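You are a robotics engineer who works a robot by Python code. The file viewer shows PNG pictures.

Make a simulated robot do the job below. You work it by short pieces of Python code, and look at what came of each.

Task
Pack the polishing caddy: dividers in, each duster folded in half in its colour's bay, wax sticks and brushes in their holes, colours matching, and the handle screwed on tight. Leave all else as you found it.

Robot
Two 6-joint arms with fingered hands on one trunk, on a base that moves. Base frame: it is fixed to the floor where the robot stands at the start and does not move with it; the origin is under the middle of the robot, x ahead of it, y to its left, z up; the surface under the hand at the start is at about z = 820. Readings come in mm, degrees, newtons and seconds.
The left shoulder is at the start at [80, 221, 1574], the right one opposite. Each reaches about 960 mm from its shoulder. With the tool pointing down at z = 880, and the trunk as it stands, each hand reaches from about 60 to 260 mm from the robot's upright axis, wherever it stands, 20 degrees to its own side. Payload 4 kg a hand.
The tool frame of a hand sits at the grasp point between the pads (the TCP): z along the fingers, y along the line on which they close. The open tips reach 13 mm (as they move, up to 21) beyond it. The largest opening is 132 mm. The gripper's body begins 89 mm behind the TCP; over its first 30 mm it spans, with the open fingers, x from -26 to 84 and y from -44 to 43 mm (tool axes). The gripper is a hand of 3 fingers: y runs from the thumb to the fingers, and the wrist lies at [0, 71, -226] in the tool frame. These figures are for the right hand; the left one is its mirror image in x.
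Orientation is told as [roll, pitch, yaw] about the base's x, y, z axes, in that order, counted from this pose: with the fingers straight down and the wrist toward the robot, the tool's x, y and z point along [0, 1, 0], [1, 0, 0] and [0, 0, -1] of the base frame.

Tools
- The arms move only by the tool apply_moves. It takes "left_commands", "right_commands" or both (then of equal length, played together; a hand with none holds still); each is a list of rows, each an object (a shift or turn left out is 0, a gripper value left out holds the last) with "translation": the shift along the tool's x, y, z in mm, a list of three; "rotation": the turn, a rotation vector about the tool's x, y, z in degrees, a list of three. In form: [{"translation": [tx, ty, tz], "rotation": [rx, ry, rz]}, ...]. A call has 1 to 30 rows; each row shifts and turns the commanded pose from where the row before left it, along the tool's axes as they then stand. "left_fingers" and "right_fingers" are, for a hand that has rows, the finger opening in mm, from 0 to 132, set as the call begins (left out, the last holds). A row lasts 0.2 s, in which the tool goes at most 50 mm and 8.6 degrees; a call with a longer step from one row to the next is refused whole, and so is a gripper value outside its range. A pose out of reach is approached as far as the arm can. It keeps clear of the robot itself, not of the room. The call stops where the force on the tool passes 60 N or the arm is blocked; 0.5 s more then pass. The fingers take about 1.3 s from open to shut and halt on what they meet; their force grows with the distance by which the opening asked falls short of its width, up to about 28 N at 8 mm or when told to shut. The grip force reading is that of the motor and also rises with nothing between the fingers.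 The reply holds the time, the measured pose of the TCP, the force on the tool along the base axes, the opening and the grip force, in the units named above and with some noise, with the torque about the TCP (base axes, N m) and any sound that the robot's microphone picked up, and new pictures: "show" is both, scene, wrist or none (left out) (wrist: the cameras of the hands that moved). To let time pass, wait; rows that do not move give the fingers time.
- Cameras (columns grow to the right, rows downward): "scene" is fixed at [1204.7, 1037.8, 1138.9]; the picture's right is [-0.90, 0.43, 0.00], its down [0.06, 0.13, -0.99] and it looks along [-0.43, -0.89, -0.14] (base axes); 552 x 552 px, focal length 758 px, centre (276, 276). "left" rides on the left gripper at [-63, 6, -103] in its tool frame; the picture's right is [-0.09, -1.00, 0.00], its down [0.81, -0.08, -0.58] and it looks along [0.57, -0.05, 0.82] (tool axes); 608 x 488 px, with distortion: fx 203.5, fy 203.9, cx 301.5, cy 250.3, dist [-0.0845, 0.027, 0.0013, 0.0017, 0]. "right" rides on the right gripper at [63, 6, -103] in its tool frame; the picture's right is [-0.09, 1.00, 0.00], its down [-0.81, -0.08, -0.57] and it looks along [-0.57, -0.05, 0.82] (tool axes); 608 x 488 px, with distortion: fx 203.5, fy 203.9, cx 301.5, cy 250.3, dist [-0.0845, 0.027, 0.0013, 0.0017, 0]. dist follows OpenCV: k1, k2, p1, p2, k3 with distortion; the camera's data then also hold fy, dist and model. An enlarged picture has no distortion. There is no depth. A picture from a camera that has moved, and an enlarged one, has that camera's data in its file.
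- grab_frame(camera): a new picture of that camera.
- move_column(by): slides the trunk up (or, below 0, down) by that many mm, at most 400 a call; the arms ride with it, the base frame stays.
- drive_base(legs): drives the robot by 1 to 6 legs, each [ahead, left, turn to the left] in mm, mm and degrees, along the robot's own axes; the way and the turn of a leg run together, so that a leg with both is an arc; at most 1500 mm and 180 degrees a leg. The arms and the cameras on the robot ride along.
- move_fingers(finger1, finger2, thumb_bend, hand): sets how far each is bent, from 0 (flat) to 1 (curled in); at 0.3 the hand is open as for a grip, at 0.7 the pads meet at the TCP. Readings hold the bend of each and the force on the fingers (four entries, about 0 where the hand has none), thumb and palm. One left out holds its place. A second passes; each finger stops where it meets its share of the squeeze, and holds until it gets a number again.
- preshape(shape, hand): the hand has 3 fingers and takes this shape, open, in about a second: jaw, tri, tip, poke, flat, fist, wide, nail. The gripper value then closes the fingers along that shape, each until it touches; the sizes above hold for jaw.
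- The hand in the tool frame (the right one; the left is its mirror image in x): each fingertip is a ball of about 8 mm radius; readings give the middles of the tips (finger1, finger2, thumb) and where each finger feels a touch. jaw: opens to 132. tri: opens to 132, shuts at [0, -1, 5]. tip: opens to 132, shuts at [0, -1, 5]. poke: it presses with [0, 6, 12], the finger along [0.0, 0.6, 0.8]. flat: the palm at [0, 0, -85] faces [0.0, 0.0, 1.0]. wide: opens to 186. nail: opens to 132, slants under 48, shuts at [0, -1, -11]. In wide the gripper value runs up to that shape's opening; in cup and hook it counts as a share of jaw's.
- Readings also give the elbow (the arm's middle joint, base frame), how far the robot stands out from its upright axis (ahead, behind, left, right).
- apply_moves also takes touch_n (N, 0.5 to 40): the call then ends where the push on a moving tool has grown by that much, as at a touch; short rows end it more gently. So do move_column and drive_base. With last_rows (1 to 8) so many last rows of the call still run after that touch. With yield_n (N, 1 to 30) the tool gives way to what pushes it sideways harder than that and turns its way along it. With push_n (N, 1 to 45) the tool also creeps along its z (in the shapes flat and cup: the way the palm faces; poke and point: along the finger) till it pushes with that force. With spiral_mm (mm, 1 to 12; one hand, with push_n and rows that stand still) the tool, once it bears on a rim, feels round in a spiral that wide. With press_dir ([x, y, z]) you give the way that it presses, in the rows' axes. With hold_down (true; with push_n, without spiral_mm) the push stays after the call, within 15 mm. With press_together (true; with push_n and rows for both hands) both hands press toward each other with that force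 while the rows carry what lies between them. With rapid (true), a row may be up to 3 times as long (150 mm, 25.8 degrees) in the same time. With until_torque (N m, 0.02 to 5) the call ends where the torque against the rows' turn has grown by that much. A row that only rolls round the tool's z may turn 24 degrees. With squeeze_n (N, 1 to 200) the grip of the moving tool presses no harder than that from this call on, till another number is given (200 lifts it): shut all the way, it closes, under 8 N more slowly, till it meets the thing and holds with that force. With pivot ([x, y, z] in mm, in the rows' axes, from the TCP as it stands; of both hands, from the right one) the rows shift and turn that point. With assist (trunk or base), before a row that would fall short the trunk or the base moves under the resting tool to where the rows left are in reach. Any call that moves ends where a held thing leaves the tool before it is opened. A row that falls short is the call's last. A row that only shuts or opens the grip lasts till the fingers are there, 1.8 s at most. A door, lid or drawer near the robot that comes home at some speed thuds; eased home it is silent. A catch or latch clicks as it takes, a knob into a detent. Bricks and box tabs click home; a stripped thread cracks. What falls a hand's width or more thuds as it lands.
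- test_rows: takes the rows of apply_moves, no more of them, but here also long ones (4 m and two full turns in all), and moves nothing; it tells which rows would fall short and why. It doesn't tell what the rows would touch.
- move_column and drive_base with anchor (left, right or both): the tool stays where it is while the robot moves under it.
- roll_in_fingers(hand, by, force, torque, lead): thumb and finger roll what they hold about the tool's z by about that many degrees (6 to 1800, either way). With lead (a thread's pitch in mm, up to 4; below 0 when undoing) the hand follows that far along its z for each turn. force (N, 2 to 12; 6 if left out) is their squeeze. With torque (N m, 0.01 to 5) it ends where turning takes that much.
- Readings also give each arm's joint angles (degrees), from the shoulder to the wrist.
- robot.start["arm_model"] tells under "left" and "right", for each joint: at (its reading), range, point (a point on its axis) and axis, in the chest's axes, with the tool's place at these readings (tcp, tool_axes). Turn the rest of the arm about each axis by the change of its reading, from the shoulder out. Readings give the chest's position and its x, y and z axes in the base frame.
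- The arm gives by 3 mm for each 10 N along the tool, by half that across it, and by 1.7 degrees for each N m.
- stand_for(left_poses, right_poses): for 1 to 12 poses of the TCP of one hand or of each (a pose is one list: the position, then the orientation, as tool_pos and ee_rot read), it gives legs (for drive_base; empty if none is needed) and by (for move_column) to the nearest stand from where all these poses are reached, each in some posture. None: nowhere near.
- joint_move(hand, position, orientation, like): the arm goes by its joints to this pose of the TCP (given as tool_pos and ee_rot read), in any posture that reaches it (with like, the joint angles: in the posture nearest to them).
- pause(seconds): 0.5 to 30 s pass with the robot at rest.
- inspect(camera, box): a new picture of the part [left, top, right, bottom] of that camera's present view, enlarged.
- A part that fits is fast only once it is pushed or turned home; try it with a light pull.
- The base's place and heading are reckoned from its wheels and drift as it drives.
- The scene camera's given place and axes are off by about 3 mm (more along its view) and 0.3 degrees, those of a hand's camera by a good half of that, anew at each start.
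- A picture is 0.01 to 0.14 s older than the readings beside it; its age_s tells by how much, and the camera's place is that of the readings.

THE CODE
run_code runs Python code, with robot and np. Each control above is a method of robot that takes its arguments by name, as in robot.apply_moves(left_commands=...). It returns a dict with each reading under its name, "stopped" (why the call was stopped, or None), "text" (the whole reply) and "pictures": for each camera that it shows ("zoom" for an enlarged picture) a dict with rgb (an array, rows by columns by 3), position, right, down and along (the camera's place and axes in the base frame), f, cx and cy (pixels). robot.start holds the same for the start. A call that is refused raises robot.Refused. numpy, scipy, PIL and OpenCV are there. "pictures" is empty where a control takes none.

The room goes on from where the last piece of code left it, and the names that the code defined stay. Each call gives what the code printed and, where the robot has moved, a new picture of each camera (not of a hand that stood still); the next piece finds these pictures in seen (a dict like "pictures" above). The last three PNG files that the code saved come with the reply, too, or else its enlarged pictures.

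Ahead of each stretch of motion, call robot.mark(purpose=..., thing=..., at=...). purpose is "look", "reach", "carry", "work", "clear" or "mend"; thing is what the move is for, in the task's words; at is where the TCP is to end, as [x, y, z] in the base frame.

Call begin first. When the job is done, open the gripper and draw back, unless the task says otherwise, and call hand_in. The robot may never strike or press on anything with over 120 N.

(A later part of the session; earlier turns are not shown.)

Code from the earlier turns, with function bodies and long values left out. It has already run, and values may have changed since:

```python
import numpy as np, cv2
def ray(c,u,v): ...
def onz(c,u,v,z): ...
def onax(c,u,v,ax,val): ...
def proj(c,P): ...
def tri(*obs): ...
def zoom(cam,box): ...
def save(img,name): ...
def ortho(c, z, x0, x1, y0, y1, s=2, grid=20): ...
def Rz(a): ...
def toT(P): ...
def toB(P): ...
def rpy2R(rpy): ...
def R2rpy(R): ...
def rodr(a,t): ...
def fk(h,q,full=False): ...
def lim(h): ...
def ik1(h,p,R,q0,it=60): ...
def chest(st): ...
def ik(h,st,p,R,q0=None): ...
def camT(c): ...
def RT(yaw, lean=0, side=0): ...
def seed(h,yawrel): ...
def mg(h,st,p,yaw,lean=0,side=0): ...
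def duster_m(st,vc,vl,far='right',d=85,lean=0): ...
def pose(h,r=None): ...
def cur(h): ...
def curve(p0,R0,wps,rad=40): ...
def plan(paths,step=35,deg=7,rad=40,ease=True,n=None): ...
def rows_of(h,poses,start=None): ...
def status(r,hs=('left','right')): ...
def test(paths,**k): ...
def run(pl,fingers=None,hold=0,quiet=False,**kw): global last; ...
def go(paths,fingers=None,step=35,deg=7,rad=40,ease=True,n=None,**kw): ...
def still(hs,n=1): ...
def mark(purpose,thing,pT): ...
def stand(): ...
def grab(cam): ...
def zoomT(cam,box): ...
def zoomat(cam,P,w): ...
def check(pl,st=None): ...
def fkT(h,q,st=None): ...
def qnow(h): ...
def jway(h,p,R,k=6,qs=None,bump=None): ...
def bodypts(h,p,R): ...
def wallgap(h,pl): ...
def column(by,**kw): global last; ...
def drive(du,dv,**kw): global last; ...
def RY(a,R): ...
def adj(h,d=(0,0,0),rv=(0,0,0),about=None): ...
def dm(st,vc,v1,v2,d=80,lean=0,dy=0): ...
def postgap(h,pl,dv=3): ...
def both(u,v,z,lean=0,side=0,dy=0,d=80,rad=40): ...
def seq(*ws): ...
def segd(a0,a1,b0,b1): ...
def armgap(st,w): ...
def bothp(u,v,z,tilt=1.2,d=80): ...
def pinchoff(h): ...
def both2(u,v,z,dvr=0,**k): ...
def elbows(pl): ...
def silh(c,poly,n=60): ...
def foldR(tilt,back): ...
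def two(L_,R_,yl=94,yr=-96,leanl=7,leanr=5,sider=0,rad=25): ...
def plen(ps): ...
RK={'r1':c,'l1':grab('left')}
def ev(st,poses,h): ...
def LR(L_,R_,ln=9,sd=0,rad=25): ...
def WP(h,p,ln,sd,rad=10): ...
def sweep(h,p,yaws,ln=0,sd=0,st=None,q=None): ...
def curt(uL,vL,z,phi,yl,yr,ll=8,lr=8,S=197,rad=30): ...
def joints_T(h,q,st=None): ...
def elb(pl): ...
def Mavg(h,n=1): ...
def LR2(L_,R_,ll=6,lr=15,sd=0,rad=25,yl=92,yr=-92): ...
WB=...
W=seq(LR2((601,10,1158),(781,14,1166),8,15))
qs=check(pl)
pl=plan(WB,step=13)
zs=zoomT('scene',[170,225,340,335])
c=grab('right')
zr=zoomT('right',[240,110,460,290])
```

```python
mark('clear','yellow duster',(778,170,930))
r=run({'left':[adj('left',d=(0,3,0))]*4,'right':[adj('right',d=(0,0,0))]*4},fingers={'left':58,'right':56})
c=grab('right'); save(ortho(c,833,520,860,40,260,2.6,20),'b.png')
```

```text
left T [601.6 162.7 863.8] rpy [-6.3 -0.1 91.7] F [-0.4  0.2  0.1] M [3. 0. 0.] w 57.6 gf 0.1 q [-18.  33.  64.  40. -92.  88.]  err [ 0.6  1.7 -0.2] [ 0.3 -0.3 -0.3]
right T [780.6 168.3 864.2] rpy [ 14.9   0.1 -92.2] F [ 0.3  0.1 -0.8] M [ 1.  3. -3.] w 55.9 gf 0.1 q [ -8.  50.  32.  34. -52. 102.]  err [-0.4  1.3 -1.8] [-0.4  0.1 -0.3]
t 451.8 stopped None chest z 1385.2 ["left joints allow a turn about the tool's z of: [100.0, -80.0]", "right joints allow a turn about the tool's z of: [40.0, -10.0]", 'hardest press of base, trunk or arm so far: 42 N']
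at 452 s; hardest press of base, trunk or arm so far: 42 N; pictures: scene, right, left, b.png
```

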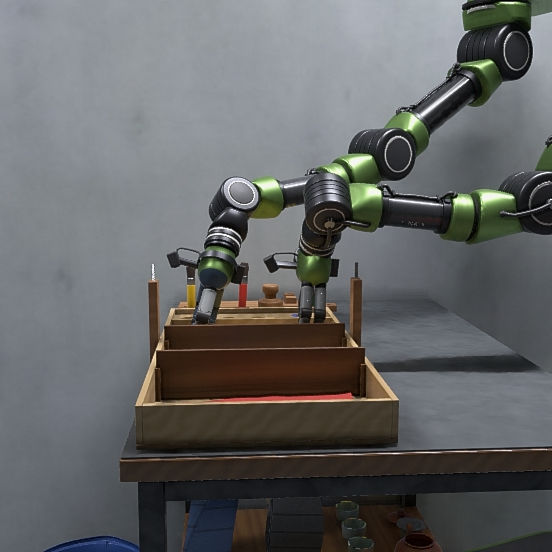

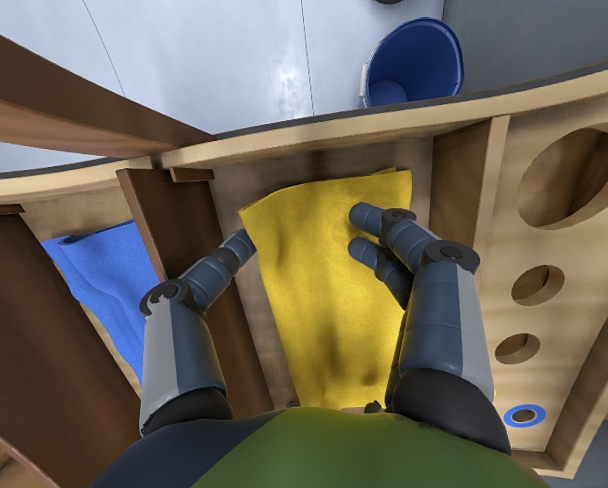

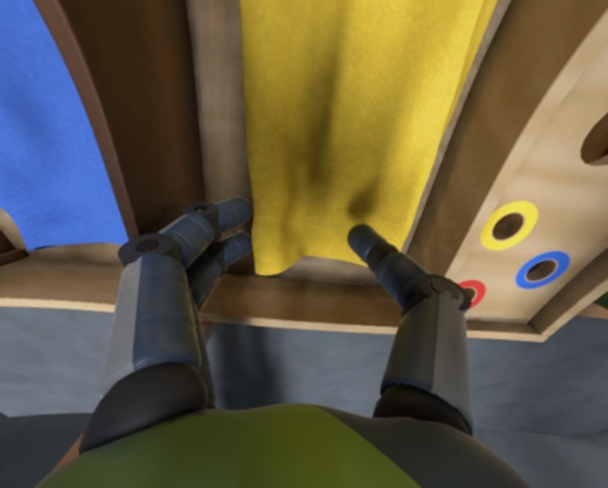

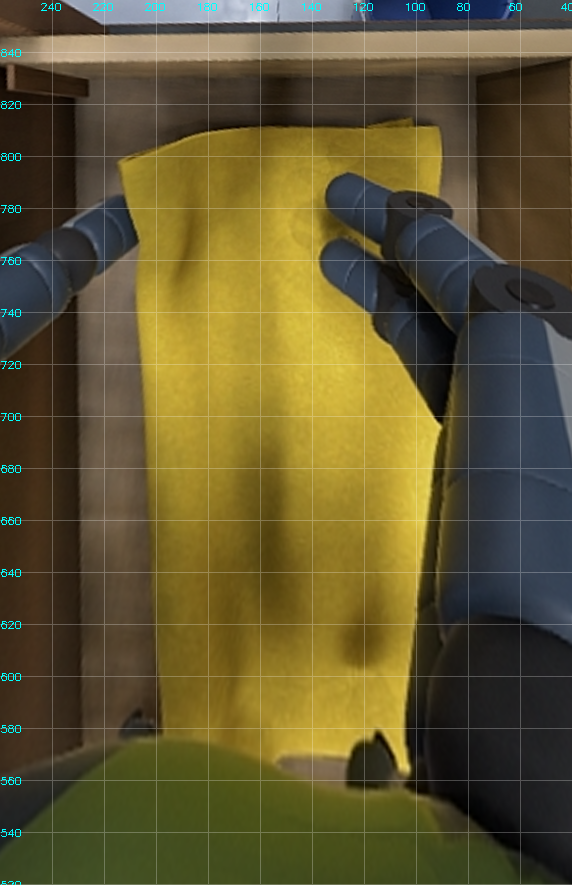

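```python
W={'right':[(np.array([780,175,864.]),RT(-92,15,2),3),(np.array([778,185,882.]),RT(-92,15,5),8),(np.array([765,165,960.]),RT(-91,14,4))],
   'left':[(np.array([601,164,866.]),RT(92,6,1),3),(np.array([601,166,884.]),RT(92,6,2),8),(np.array([595,155,965.]),RT(91,7,2))]}
pl=plan(W,step=12);check(pl);print(postgap('left',pl),postgap('right',pl))
r=run(pl)
c=grab('right'); save(ortho(c,833,520,860,40,420,2.4,20),'b.png')
cl=grab('left');save(ortho(cl,833,520,780,40,420,2.4,20),'c.png')
```

```text
right [30, 31, 34, 38, 42, 45, 48, 51, 49, 47, 46, 45] q end [ -7.  42.  60.  33. -70. 113.]
left [24, 23, 22, 20, 19, 18, 17, 15, 14, 13, 12, 12] q end [ -19.   34.   79.   40. -103.   98.]
[25, 28, 33, 34, 36, 38, 39, 39, 40, 41, 42, 43] [40, 38, 36, 37, 42, 45, 48, 51, 54, 56, 59, 60]
right T [766.8 166.5 959.1] rpy [ 13.8   4.2 -91.3] F [-0.6  1.2 -0.6] M [-3.  1.  1.] w 55.9 gf 0.1 q [ -7.  43.  60.  33. -70. 113.]  err [ 1.8  1.5 -0.9] [-0.   0.1 -0.3]
left T [594.9 155.2 964.9] rpy [-6.9 -2.  90.9] F [-0.4 -0.4  1. ] M [ 1.  0. -2.] w 57.4 gf 0.1 q [ -19.   34.   79.   40. -104.   98.]  err [-0.1  0.2 -0.1] [ 0.1  0.1 -0.1]
t 455.6 stopped None chest z 1385.2 ["left joints allow a turn about the tool's z of: [20.0, -80.0]", "right joints allow a turn about the tool's z of: [50.0, -50.0]", 'hardest press of base, trunk or arm so far: 42 N']
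at 456 s; hardest press of base, trunk or arm so far: 42 N; pictures: scene, right, left, b.png, c.png
```

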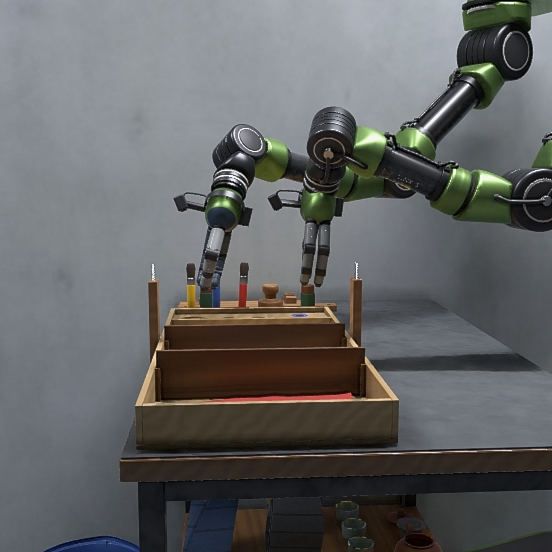

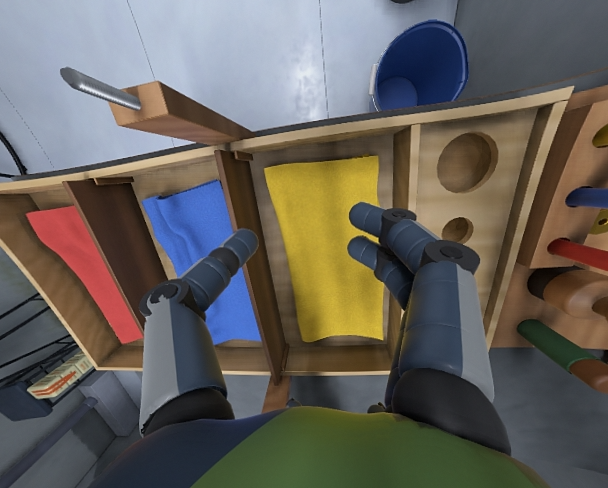

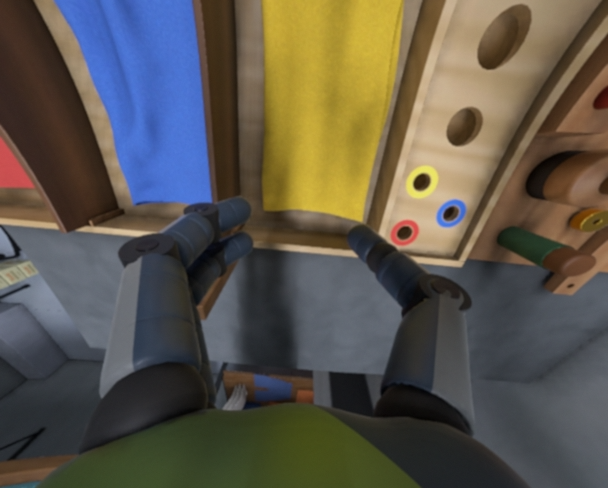

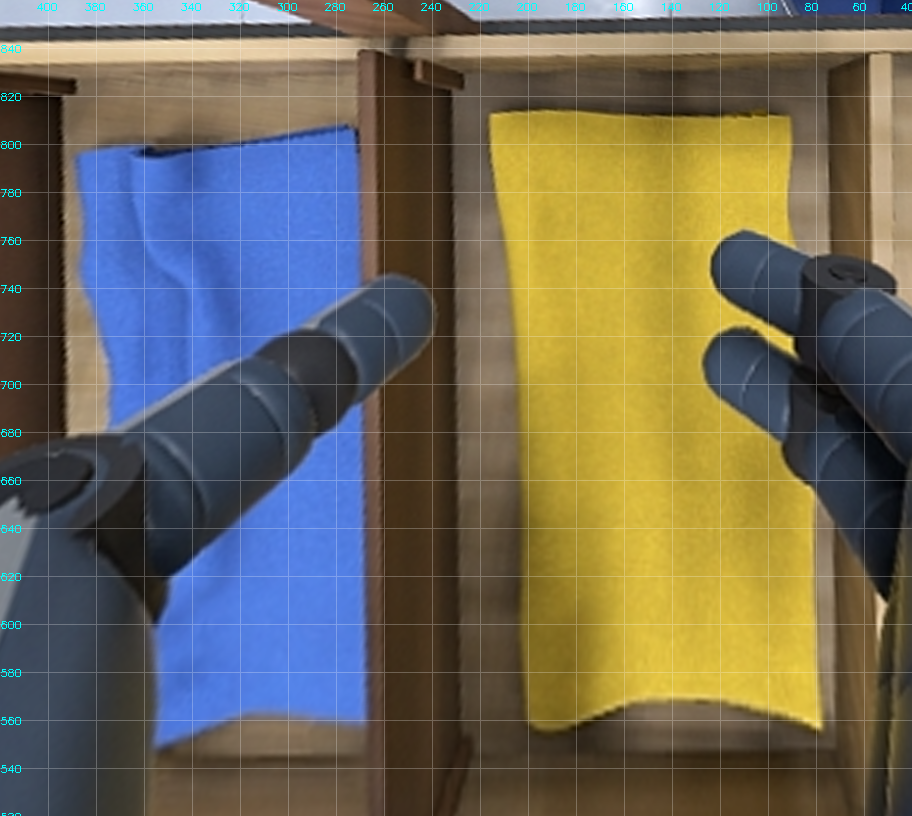

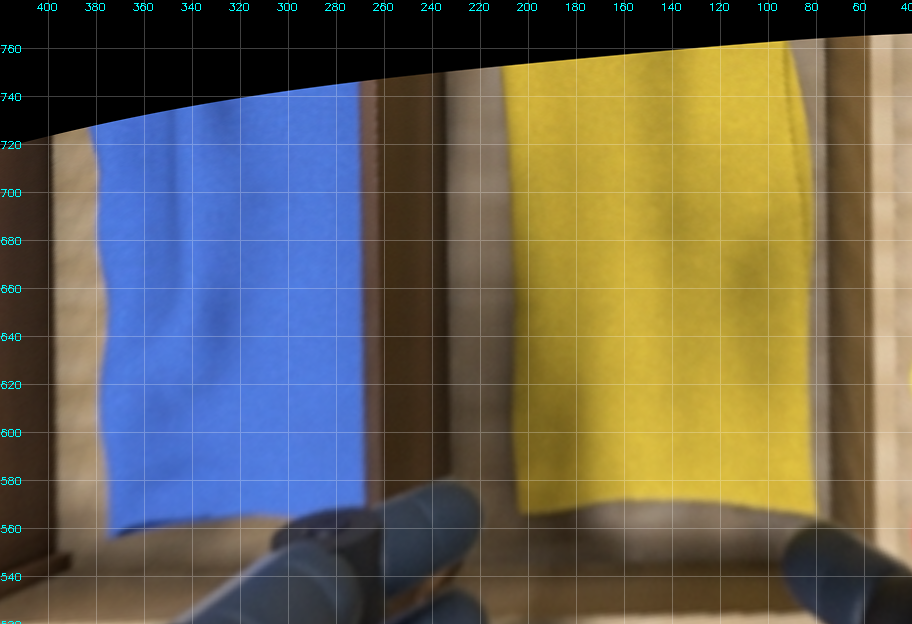

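```python
zb=zoomT('right',[130,165,250,260]); save(zb['rgb'],'a.png')
save(ortho(RK['r3'],833,520,860,200,600,2.2,20),'b.png')
zy=zoomT('right',[255,135,395,245]); save(zy['rgb'],'c.png')
```

```text
at 456 s; hardest press of base, trunk or arm so far: 42 N; pictures: a.png, b.png, c.png
```

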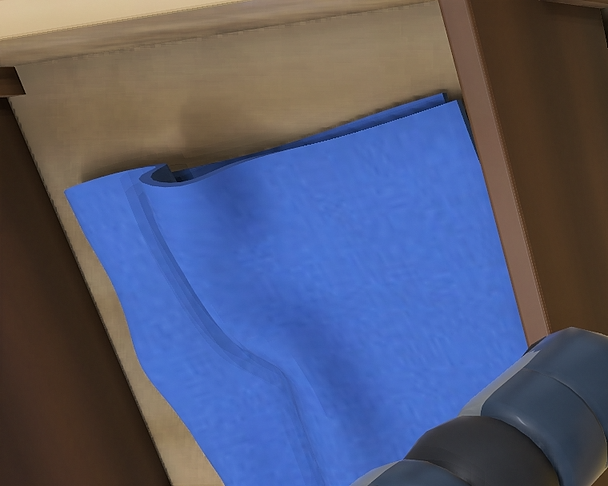

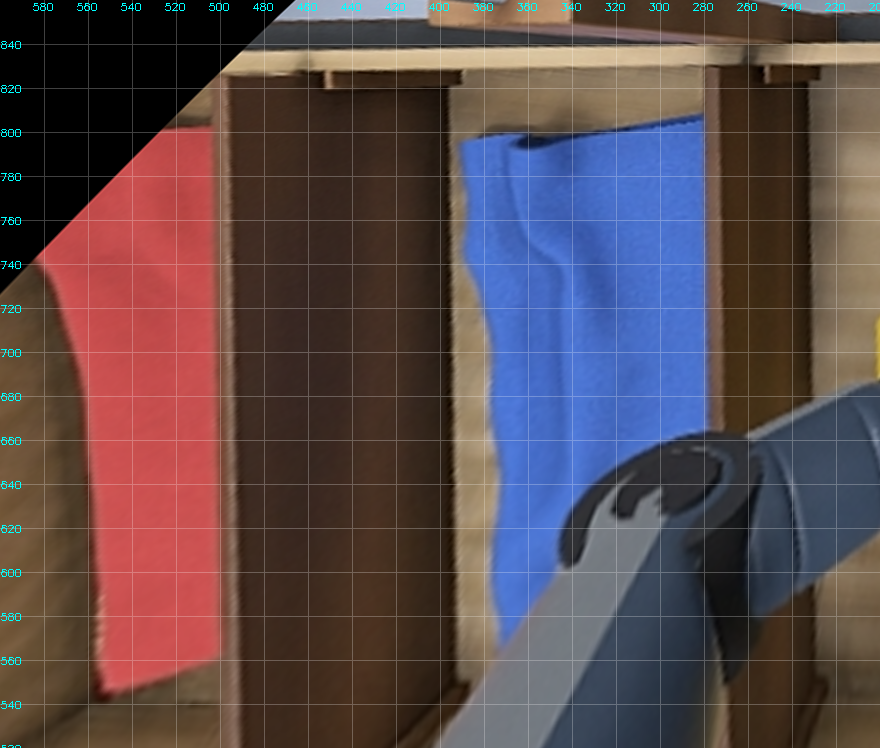

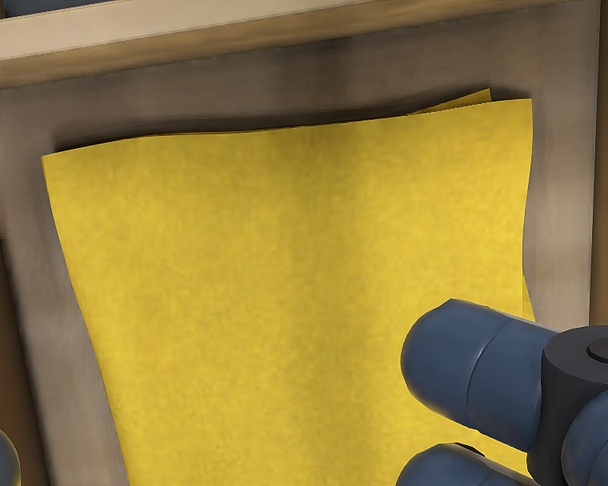

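```python
from PIL import Image
def hcat(*ims):
    ims=[np.array(i) for i in ims];H=max(i.shape[0] for i in ims)
    return np.concatenate([np.pad(i,((0,H-i.shape[0]),(0,4),(0,0))) for i in ims],1)
save(hcat(*[ortho(RK[k],903,530,830,-200,-70,2.6,20) for k in('r1','l1','r4','l4')]),'a.png')
save(hcat(*[ortho(k,862,540,840,-45,75,2.6,20) for k in(RK['r3'],RK['l3'],RK['r2'],RK['l2'])]),'b.png')
zs=zoomT('scene',[175,250,335,330]); save(zs['rgb'],'c.png')
```

```text
at 456 s; hardest press of base, trunk or arm so far: 42 N; pictures: a.png, b.png, c.png
```

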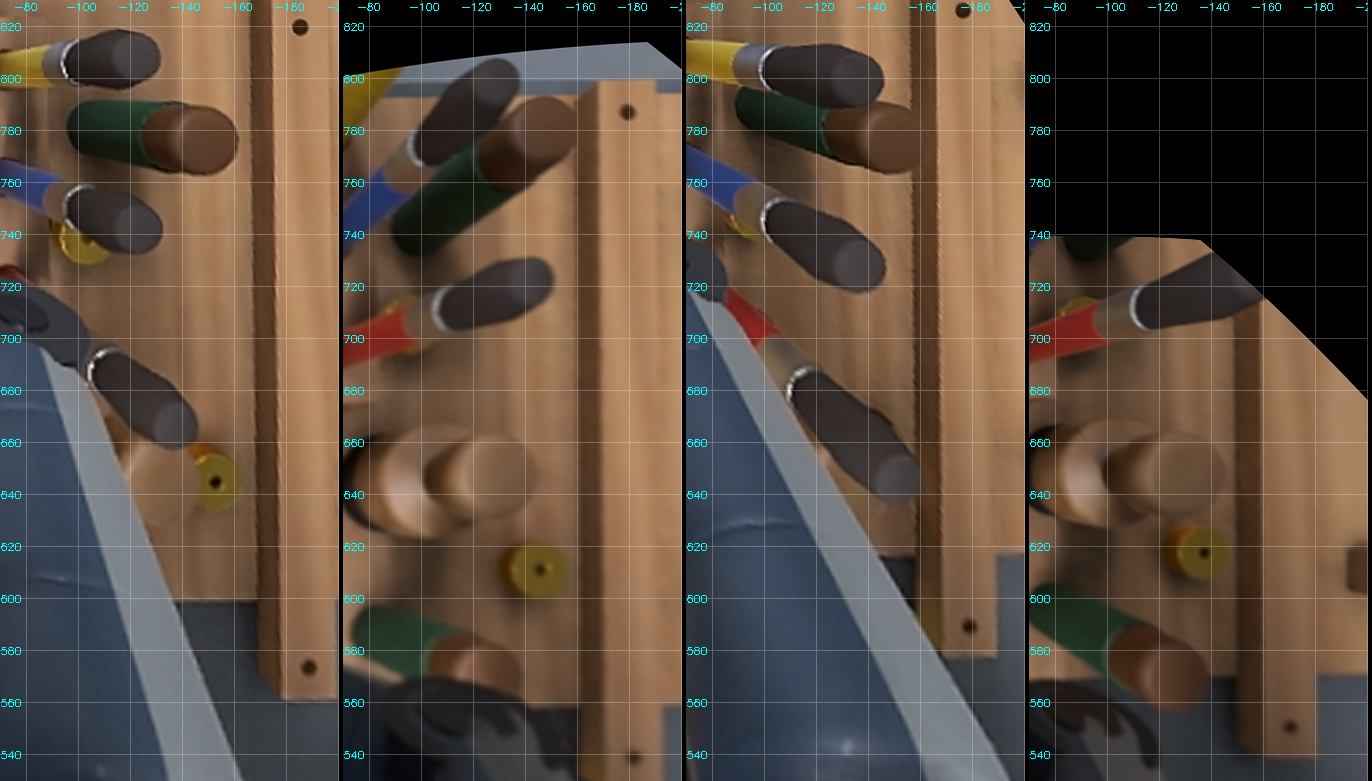

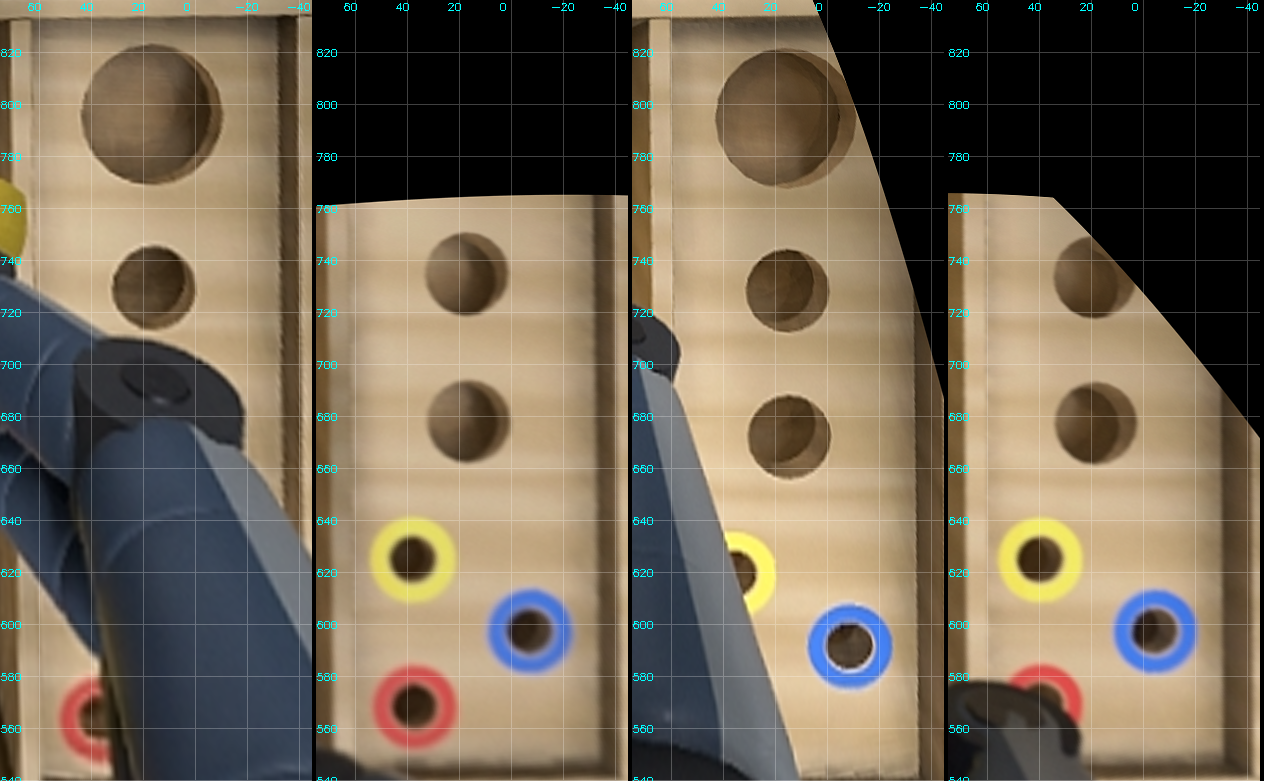

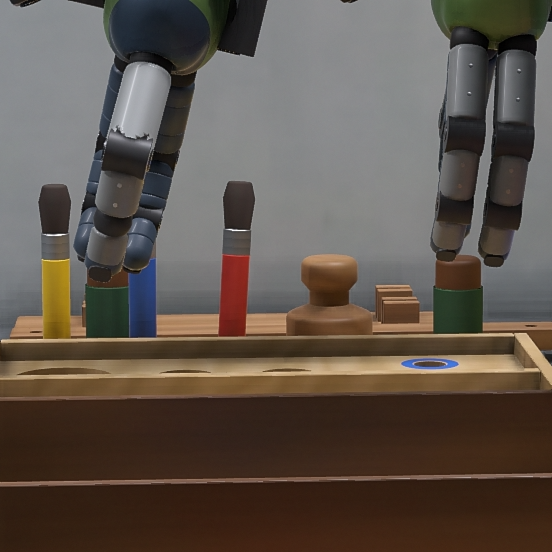

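```python
Rw=RT(-96,1,3)
W={'right':[(np.array([768,90,990.]),RT(-93,9,4),40),(np.array([777,-149,990.]),Rw,25),(np.array([777,-149,972.]),Rw)],
   'left':[(np.array([560,145,985.]),RT(91,10,1),40),(np.array([440,160,985.]),RT(92,14,0),25),(np.array([420,175,985.]),RT(92,15,0))]}
pl=plan(W,step=32);check(pl);elb(pl);print(postgap('left',pl))
mark('reach','wax stick',(777,-149,882))
r=run(pl,fingers={'right':38})
c=grab('right');RK['r5']=c
save(hcat(ortho(c,903,720,840,-200,-70,4,10),ortho(c,953,720,840,-200,-70,4,10)),'a.png')
zs=zoomT('scene',[175,225,285,325]); save(zs['rgb'],'b.png')
```

```text
right [43, 40, 35, 32, 29, 26, 23, 21, 19, 16, 14, 15, 15] q end [  23.   39.   69.   44. -100.  106.]
left [11, 10, 9, 8, 8, 7, 6, 6, 6, 5, 5, 4, 3] q end [ -13.    6.  123.   46. -112.  102.]
right elbow v [-89, -99, -112, -125, -139, -153, -166, -179, -192, -206, -219, -224, -224]
left elbow v [201, 200, 199, 199, 199, 200, 200, 200, 200, 200, 200, 201, 201]
[41, 39, 37, 34, 33, 33, 35, 40, 47, 56, 65, 75, 79]
right T [ 776.3 -147.7  970.7] rpy [  0.8   3.  -96.2] F [-0.1 -0.1  1.3] M [-1.  4.  2.] w 37.6 gf 0.0 q [  23.   40.   69.   43. -100.  106.]  err [-0.7  1.3 -1.3] [-0.1 -0.1 -0.2]
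left T [419.6 175.9 984.9] rpy [-14.9   0.5  91.9] F [0.2 0.2 0.3] M [ 3. -2.  0.] w 57.4 gf 0.2 q [ -13.    6.  123.   46. -112.  102.]  err [-0.4  0.9 -0.1] [ 0.   0.1 -0. ]
t 459.4 stopped None chest z 1385.2 ["left joints allow a turn about the tool's z of: [0.0, -80.0]", "right joints allow a turn about the tool's z of: [70.0, -30.0]", 'hardest press of base, trunk or arm so far: 42 N']
at 459 s; hardest press of base, trunk or arm so far: 42 N; pictures: scene, right, left, a.png, b.png
```

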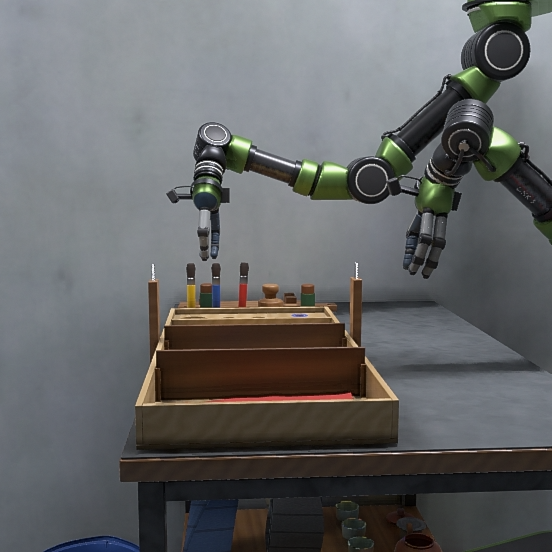

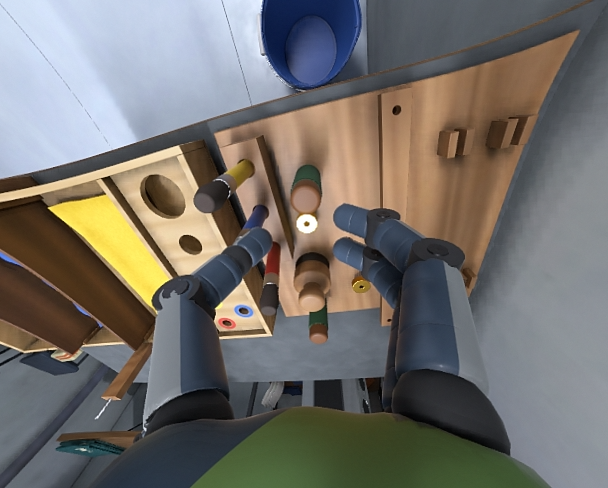

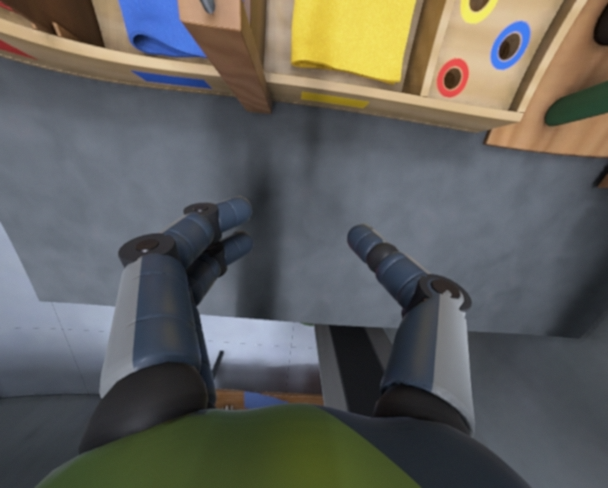

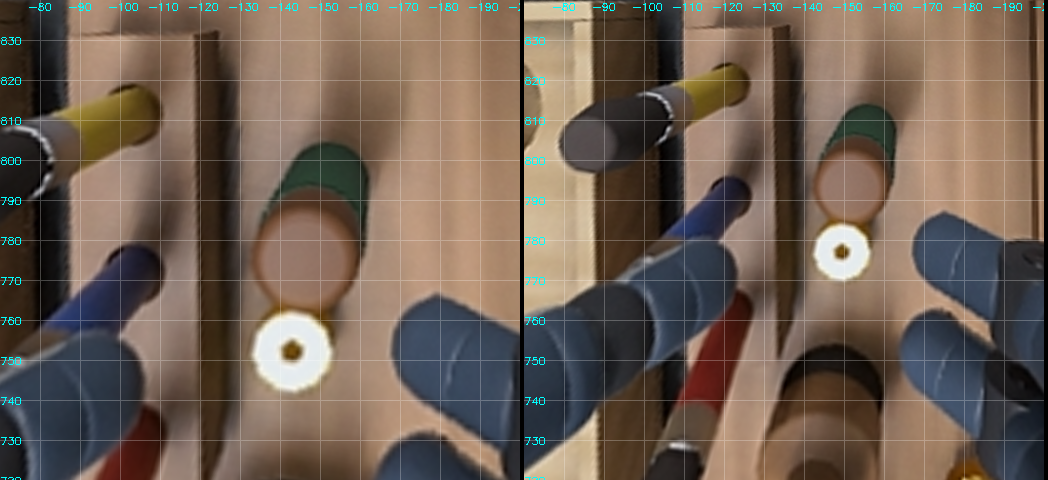

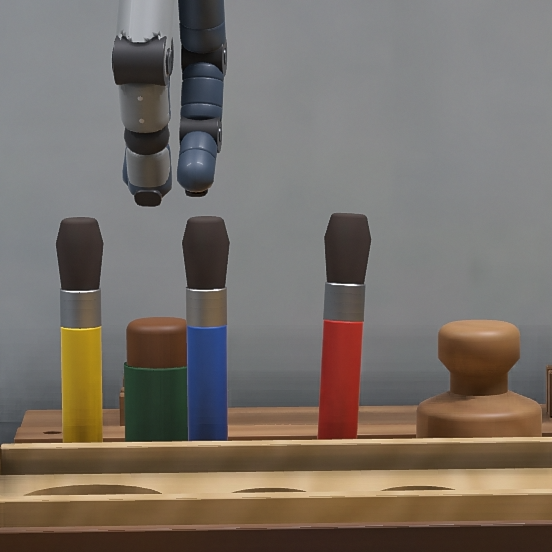

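```python
Rw=RT(-95,0,3)
r=go({'right':[(np.array([776.5,-147.3,883.]),Rw)]},step=14)
zs=zoomT('scene',[175,235,275,325]); save(zs['rgb'],'b.png')
zr=zoomT('right',[210,140,410,310]); save(zr['rgb'],'a.png')
```

```text
right T [ 776.1 -147.6  882. ] rpy [ -0.1   3.  -95.2] F [ 0.8 -1.  -0.6] M [-0.  1.  1.] w 37.6 gf 0.0 q [ 23.  39.  56.  43. -90.  96.]  err [-0.4 -0.3 -1. ] [-0.  -0.2 -0.2]
t 461.7 stopped None chest z 1385.2 ["right joints allow a turn about the tool's z of: [70.0, -40.0]", 'hardest press of base, trunk or arm so far: 42 N']
at 462 s; hardest press of base, trunk or arm so far: 42 N; pictures: scene, right, b.png, a.png
```

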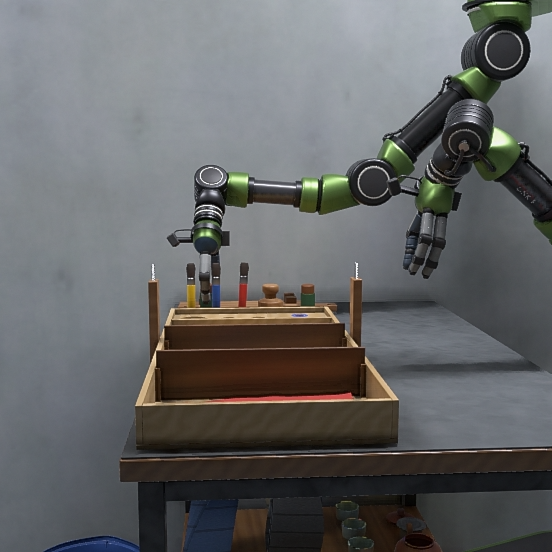

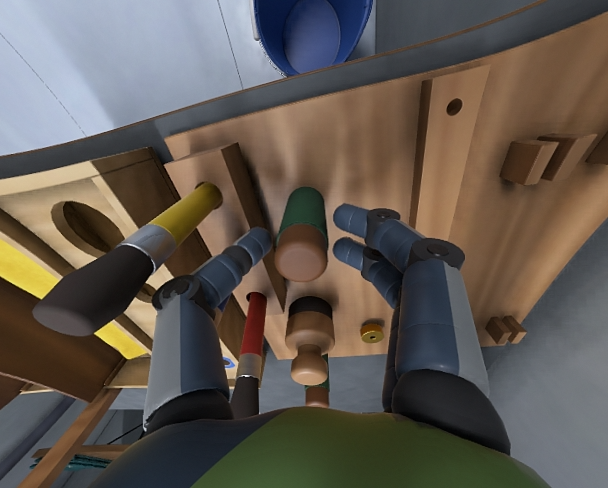

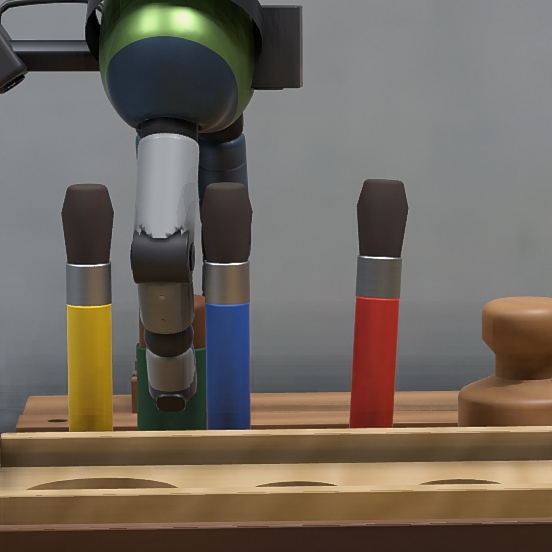

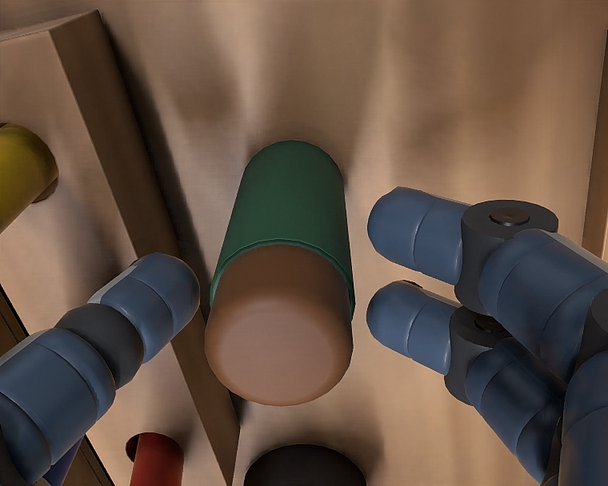

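```python
r=run(still(['right'],3),fingers={'right':10},squeeze_n=12);print(r['right_fingertips'])
assert r['right_grip_width']>15
mark('carry','wax stick',(730.5,16.5,884))
W={'right':[(np.array([776.5,-147.3,1030.]),Rw,30),(np.array([735,5,1030.]),Rw,40),(np.array([730.5,15.5,935.]),Rw)]}
pl=plan(W,step=28);check(pl)
r=run(pl)
zs=zoomT('scene',[180,235,290,330]); save(zs['rgb'],'b.png')
zr=zoomT('right',[220,120,400,300]); save(zr['rgb'],'a.png')
```

```text
right T [ 776.3 -147.9  881.9] rpy [ -0.1   3.  -95.2] F [-0.6  0.2  0.4] M [-1.  2.  0.] w 23.4 gf 8.3 q [ 23.  39.  56.  43. -90.  96.]  err [-0.2 -0.6 -1.1] [-0.  -0.2 -0.2]
t 463.0 stopped None chest z 1385.2 ["right joints allow a turn about the tool's z of: [70.0, -40.0]", 'hardest press of base, trunk or arm so far: 42 N']
[[11.6, 21.1, 5.0], [-11.9, 18.6, 4.6], [-0.3, -19.0, 4.6]]
right [23, 21, 18, 15, 13, 10, 10, 11, 12, 13, 15, 17, 20, 23, 25, 26] q end [  7.  34.  71.  40. -89. 116.]
right T [731.9  15.6 932.3] rpy [ -0.3   2.7 -95.2] F [ 0.  -0.3  0. ] M [0. 0. 2.] w 23.4 gf 8.1 q [  6.  35.  71.  40. -88. 116.]  err [ 1.4  0.1 -2.7] [-0.3  0.1 -0.2]
t 466.8 stopped None chest z 1385.7 ["right joints allow a turn about the tool's z of: [50.0, -50.0]", 'hardest press of base, trunk or arm so far: 42 N']
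at 467 s; hardest press of base, trunk or arm so far: 42 N; pictures: scene, right, b.png, a.png
```

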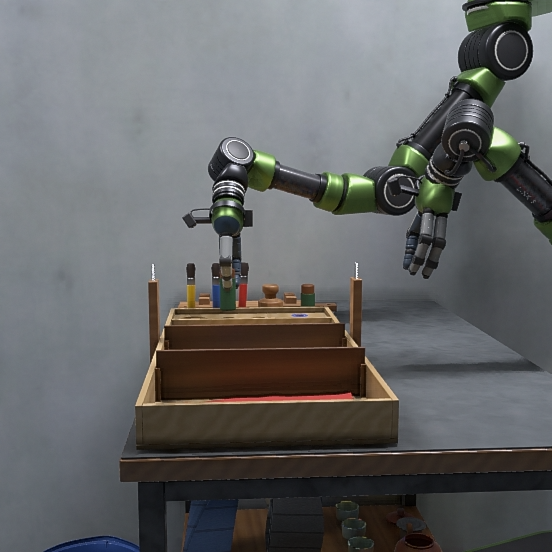

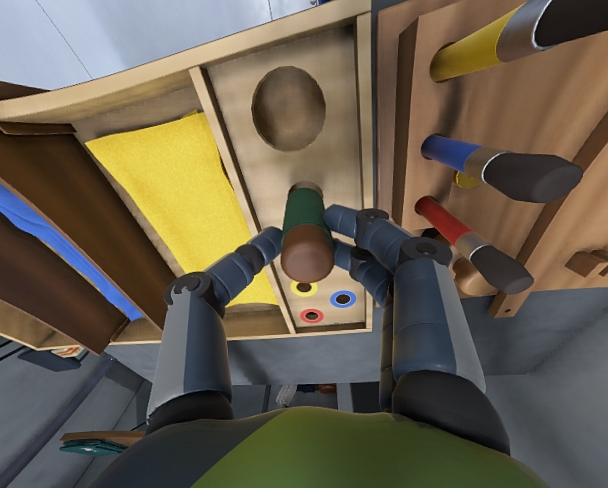

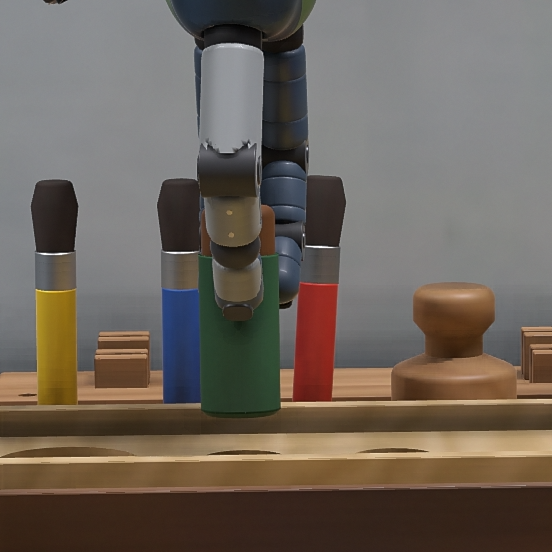

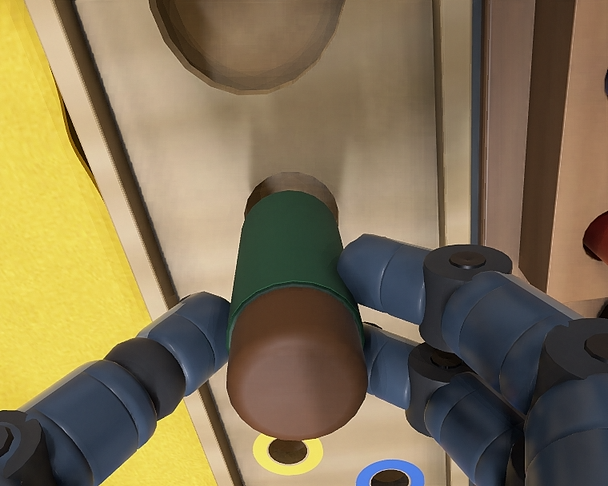

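```python
def circ(cam,pts,z,r=None):
    Q=np.array([onz(cam,*p,z)[:2] for p in pts])
    from scipy.optimize import least_squares
    f=(lambda x:np.linalg.norm(Q-x[:2],axis=1)-x[2]) if r is None else (lambda x:np.linalg.norm(Q-x[:2],axis=1)-r)
    x0=np.r_[Q.mean(0)+[-3,0],13.] if r is None else Q.mean(0)+[-5,0]
    s=least_squares(f,x0);return np.round(s.x,1)
a_=circ(zr,[(243,226),(262,198),(292,191),(320,198),(339,226)],876.3);b_=circ(zr,[(245,210),(262,180),(292,171),(322,180),(339,210)],863.5)
print(a_,b_)
p0=pose('right')[0]
tg=np.array([730.5-1.6,15.5,0])
r=run({'right':[(tg+[0,0,z],Rw) for z in (930,924,918,912,905,898,892,888,885,882,879,876)]},touch_n=4)
```

```text
[727.2  15.9  15.8] [729.   15.7  16. ]
right T [728.9  16.7 880.6] rpy [ -0.3   2.7 -95.2] F [0.1 0.9 1.2] M [ 2. -5. -3.] w 22.6 gf 10.9 q [  6.  34.  64.  40. -82. 111.] 
t 470.2 stopped stopped in row 12 (right hand): the force on the tool changed by as much as was asked; the commanded pose now lies on the row's line, as far along as the tool got chest z 1385.6 ["right joints allow a turn about the tool's z of: [50.0, -70.0]", 'hardest press of base, trunk or arm so far: 42 N', "stopped in row 12 (right hand): the force on the tool changed by as much as was asked; the commanded pose now lies on the row's line, as far along as the tool got"]
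at 470 s; hardest press of base, trunk or arm so far: 42 N; pictures: scene, right
```

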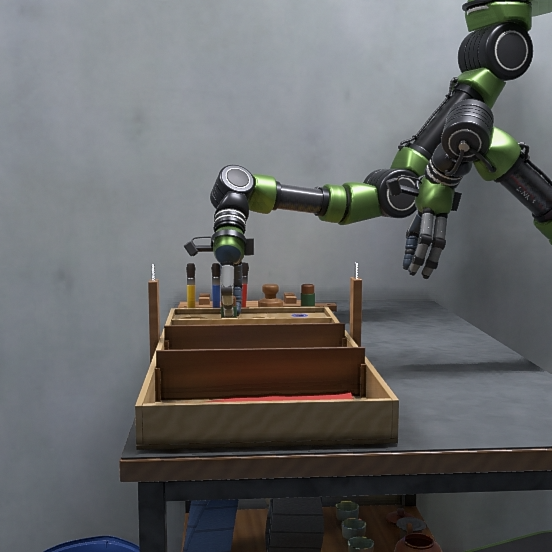

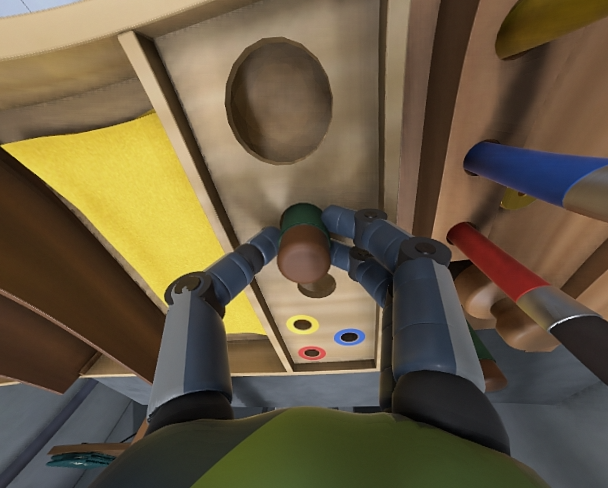

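```python
p0=pose('right')[0];Rw1=RT(-92,1,0)
mark('clear','wax stick',p0+[0,0,50])
r=run(still(['right'],2),fingers={'right':38},quiet=True)
mark('reach','wax stick',(567.5,-126,882))
W={'right':[(p0+[0,0,58],Rw,20),(np.array([600,0,945.]),RT(-93,3,1),50),(np.array([567.5,-125,942.]),Rw1)]}
pl=plan(W,step=30);check(pl);elb(pl)
r=run(pl)
c=grab('right');RK['r6']=c
save(ortho(c,905,520,680,-200,-70,4,10),'a.png')
zs=zoomT('scene',[190,265,340,335]); save(zs['rgb'],'b.png')
```

```text
right [31, 29, 25, 23, 21, 19, 17, 14, 11, 8, 6, 5] q end [  18.    8.  114.   43. -110.  114.]
right elbow v [-156, -155, -156, -161, -166, -171, -180, -190, -198, -206, -211, -214]
right T [ 568.2 -125.4  941.7] rpy [  1.   -0.1 -92.2] F [ 0.3 -0.4 -0.6] M [-1. -2.  0.] w 37.2 gf 0.1 q [  18.    8.  114.   43. -110.  115.]  err [ 0.7 -0.4 -0.3] [-0.1  0.  -0.2]
t 474.5 stopped None chest z 1384.1 ["right joints allow a turn about the tool's z of: [60.0, -10.0]", 'hardest press of base, trunk or arm so far: 42 N']
at 475 s; hardest press of base, trunk or arm so far: 42 N; pictures: scene, right, a.png, b.png
```

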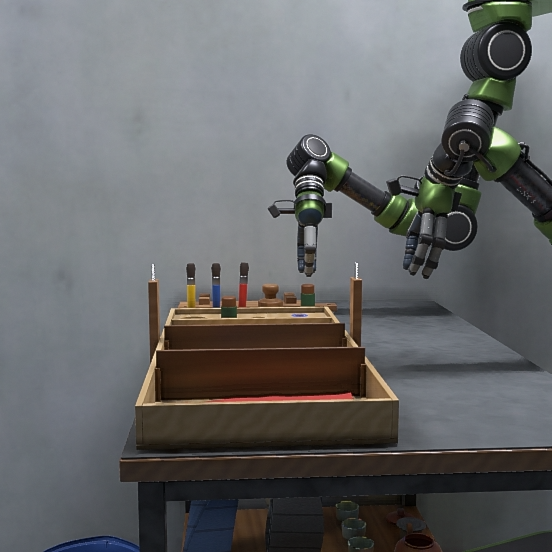

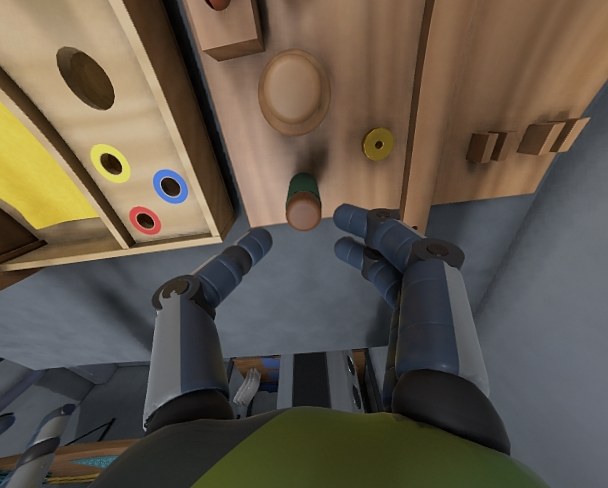

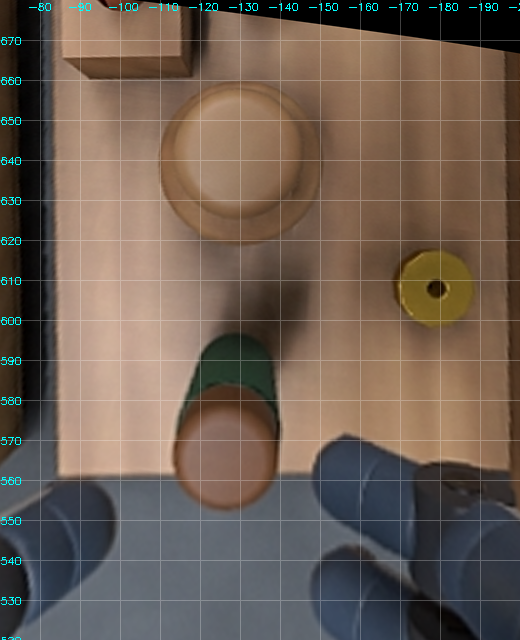

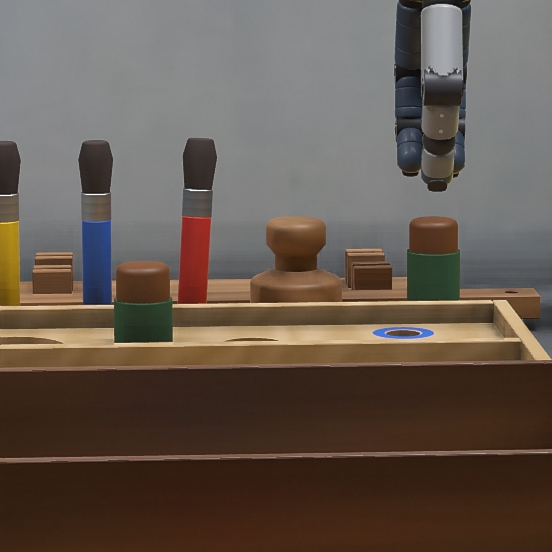

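```python
Rw1=RT(-92,0,0)
r=go({'right':[(np.array([566,-126.3,883.]),Rw1)]},step=16,quiet=True)
r=run(still(['right'],3),fingers={'right':10},squeeze_n=12);print(r['right_fingertips'])
assert r['right_grip_width']>15
mark('carry','wax stick',(673,16,882))
W={'right':[(np.array([566,-126.3,952.]),Rw1,25),(np.array([668,10,952.]),Rw1,20),(np.array([672.3,16,935.]),Rw1)]}
pl=plan(W,step=26);check(pl)
r=run(pl)
zs=zoomT('scene',[205,250,305,330]); save(zs['rgb'],'b.png')
zr=zoomT('right',[220,120,400,300]); save(zr['rgb'],'a.png')
```

```text
right T [ 565.  -126.   882.1] rpy [  0.1   0.2 -92.1] F [-1.2 -0.4  0.3] M [-2.  1. -1.] w 24.0 gf 8.3 q [  18.    5.  107.   41. -103.  108.]  err [-1.   0.3 -0.9] [ 0.2 -0.1 -0.1]
t 477.5 stopped None chest z 1384.1 ["right joints allow a turn about the tool's z of: [60.0, -20.0]", 'hardest press of base, trunk or arm so far: 42 N']
[[11.8, 21.8, 5.3], [-11.6, 16.9, 4.8], [0.3, -20.2, 2.6]]
right [10, 8, 5, 4, 6, 8, 10, 12, 14, 17, 19, 20] q end [  4.  27.  85.  37. -95. 119.]
right T [671.4  16.3 934.7] rpy [  0.1   0.1 -92.1] F [ 0.8 -0.4 -0.5] M [2. 3. 1.] w 22.2 gf 8.7 q [  4.  27.  85.  37. -94. 119.]  err [-0.9  0.3 -0.3] [ 0.1 -0.1 -0.1]
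t 480.4 stopped None chest z 1385.5 ["right joints allow a turn about the tool's z of: [50.0, -40.0]", 'hardest press of base, trunk or arm so far: 42 N']
at 480 s; hardest press of base, trunk or arm so far: 42 N; pictures: scene, right, b.png, a.png
```

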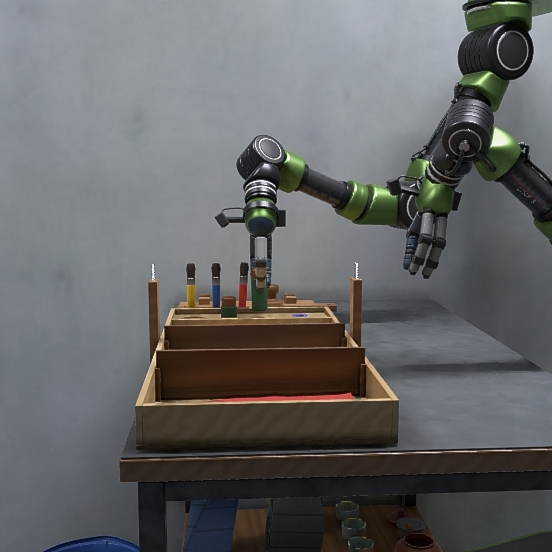

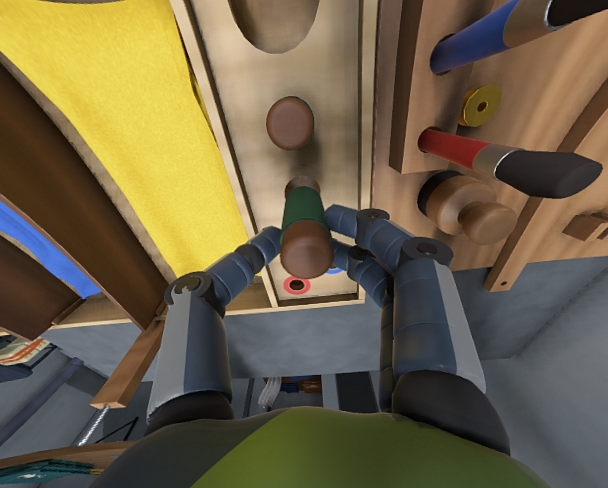

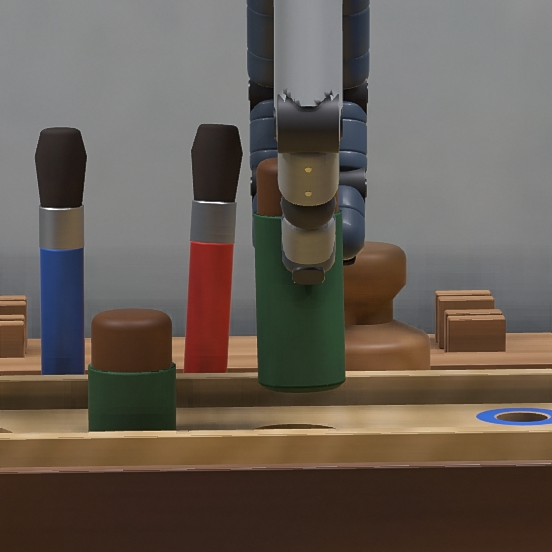

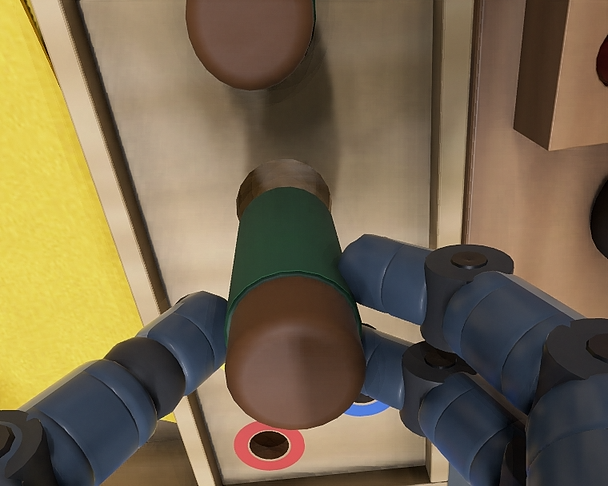

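```python
tg=np.array([674.2,16.3,0])
r=run({'right':[(tg+[0,0,z],Rw1) for z in (930,924,918,912,905,898,892,888,885,882,879,876)]},touch_n=4)
```

```text
right T [674.7  16.3 881.2] rpy [  0.1   0.1 -92.1] F [-2.4  0.8  0.3] M [-1.  4.  4.] w 22.7 gf 10.9 q [  4.  26.  78.  37. -88. 114.] 
t 483.7 stopped stopped in row 12 (right hand): the force on the tool changed by as much as was asked; the commanded pose now lies on the row's line, as far along as the tool got chest z 1384.9 ["right joints allow a turn about the tool's z of: [50.0, -50.0]", 'hardest press of base, trunk or arm so far: 42 N', "stopped in row 12 (right hand): the force on the tool changed by as much as was asked; the commanded pose now lies on the row's line, as far along as the tool got"]
at 484 s; hardest press of base, trunk or arm so far: 42 N; pictures: scene, right
```

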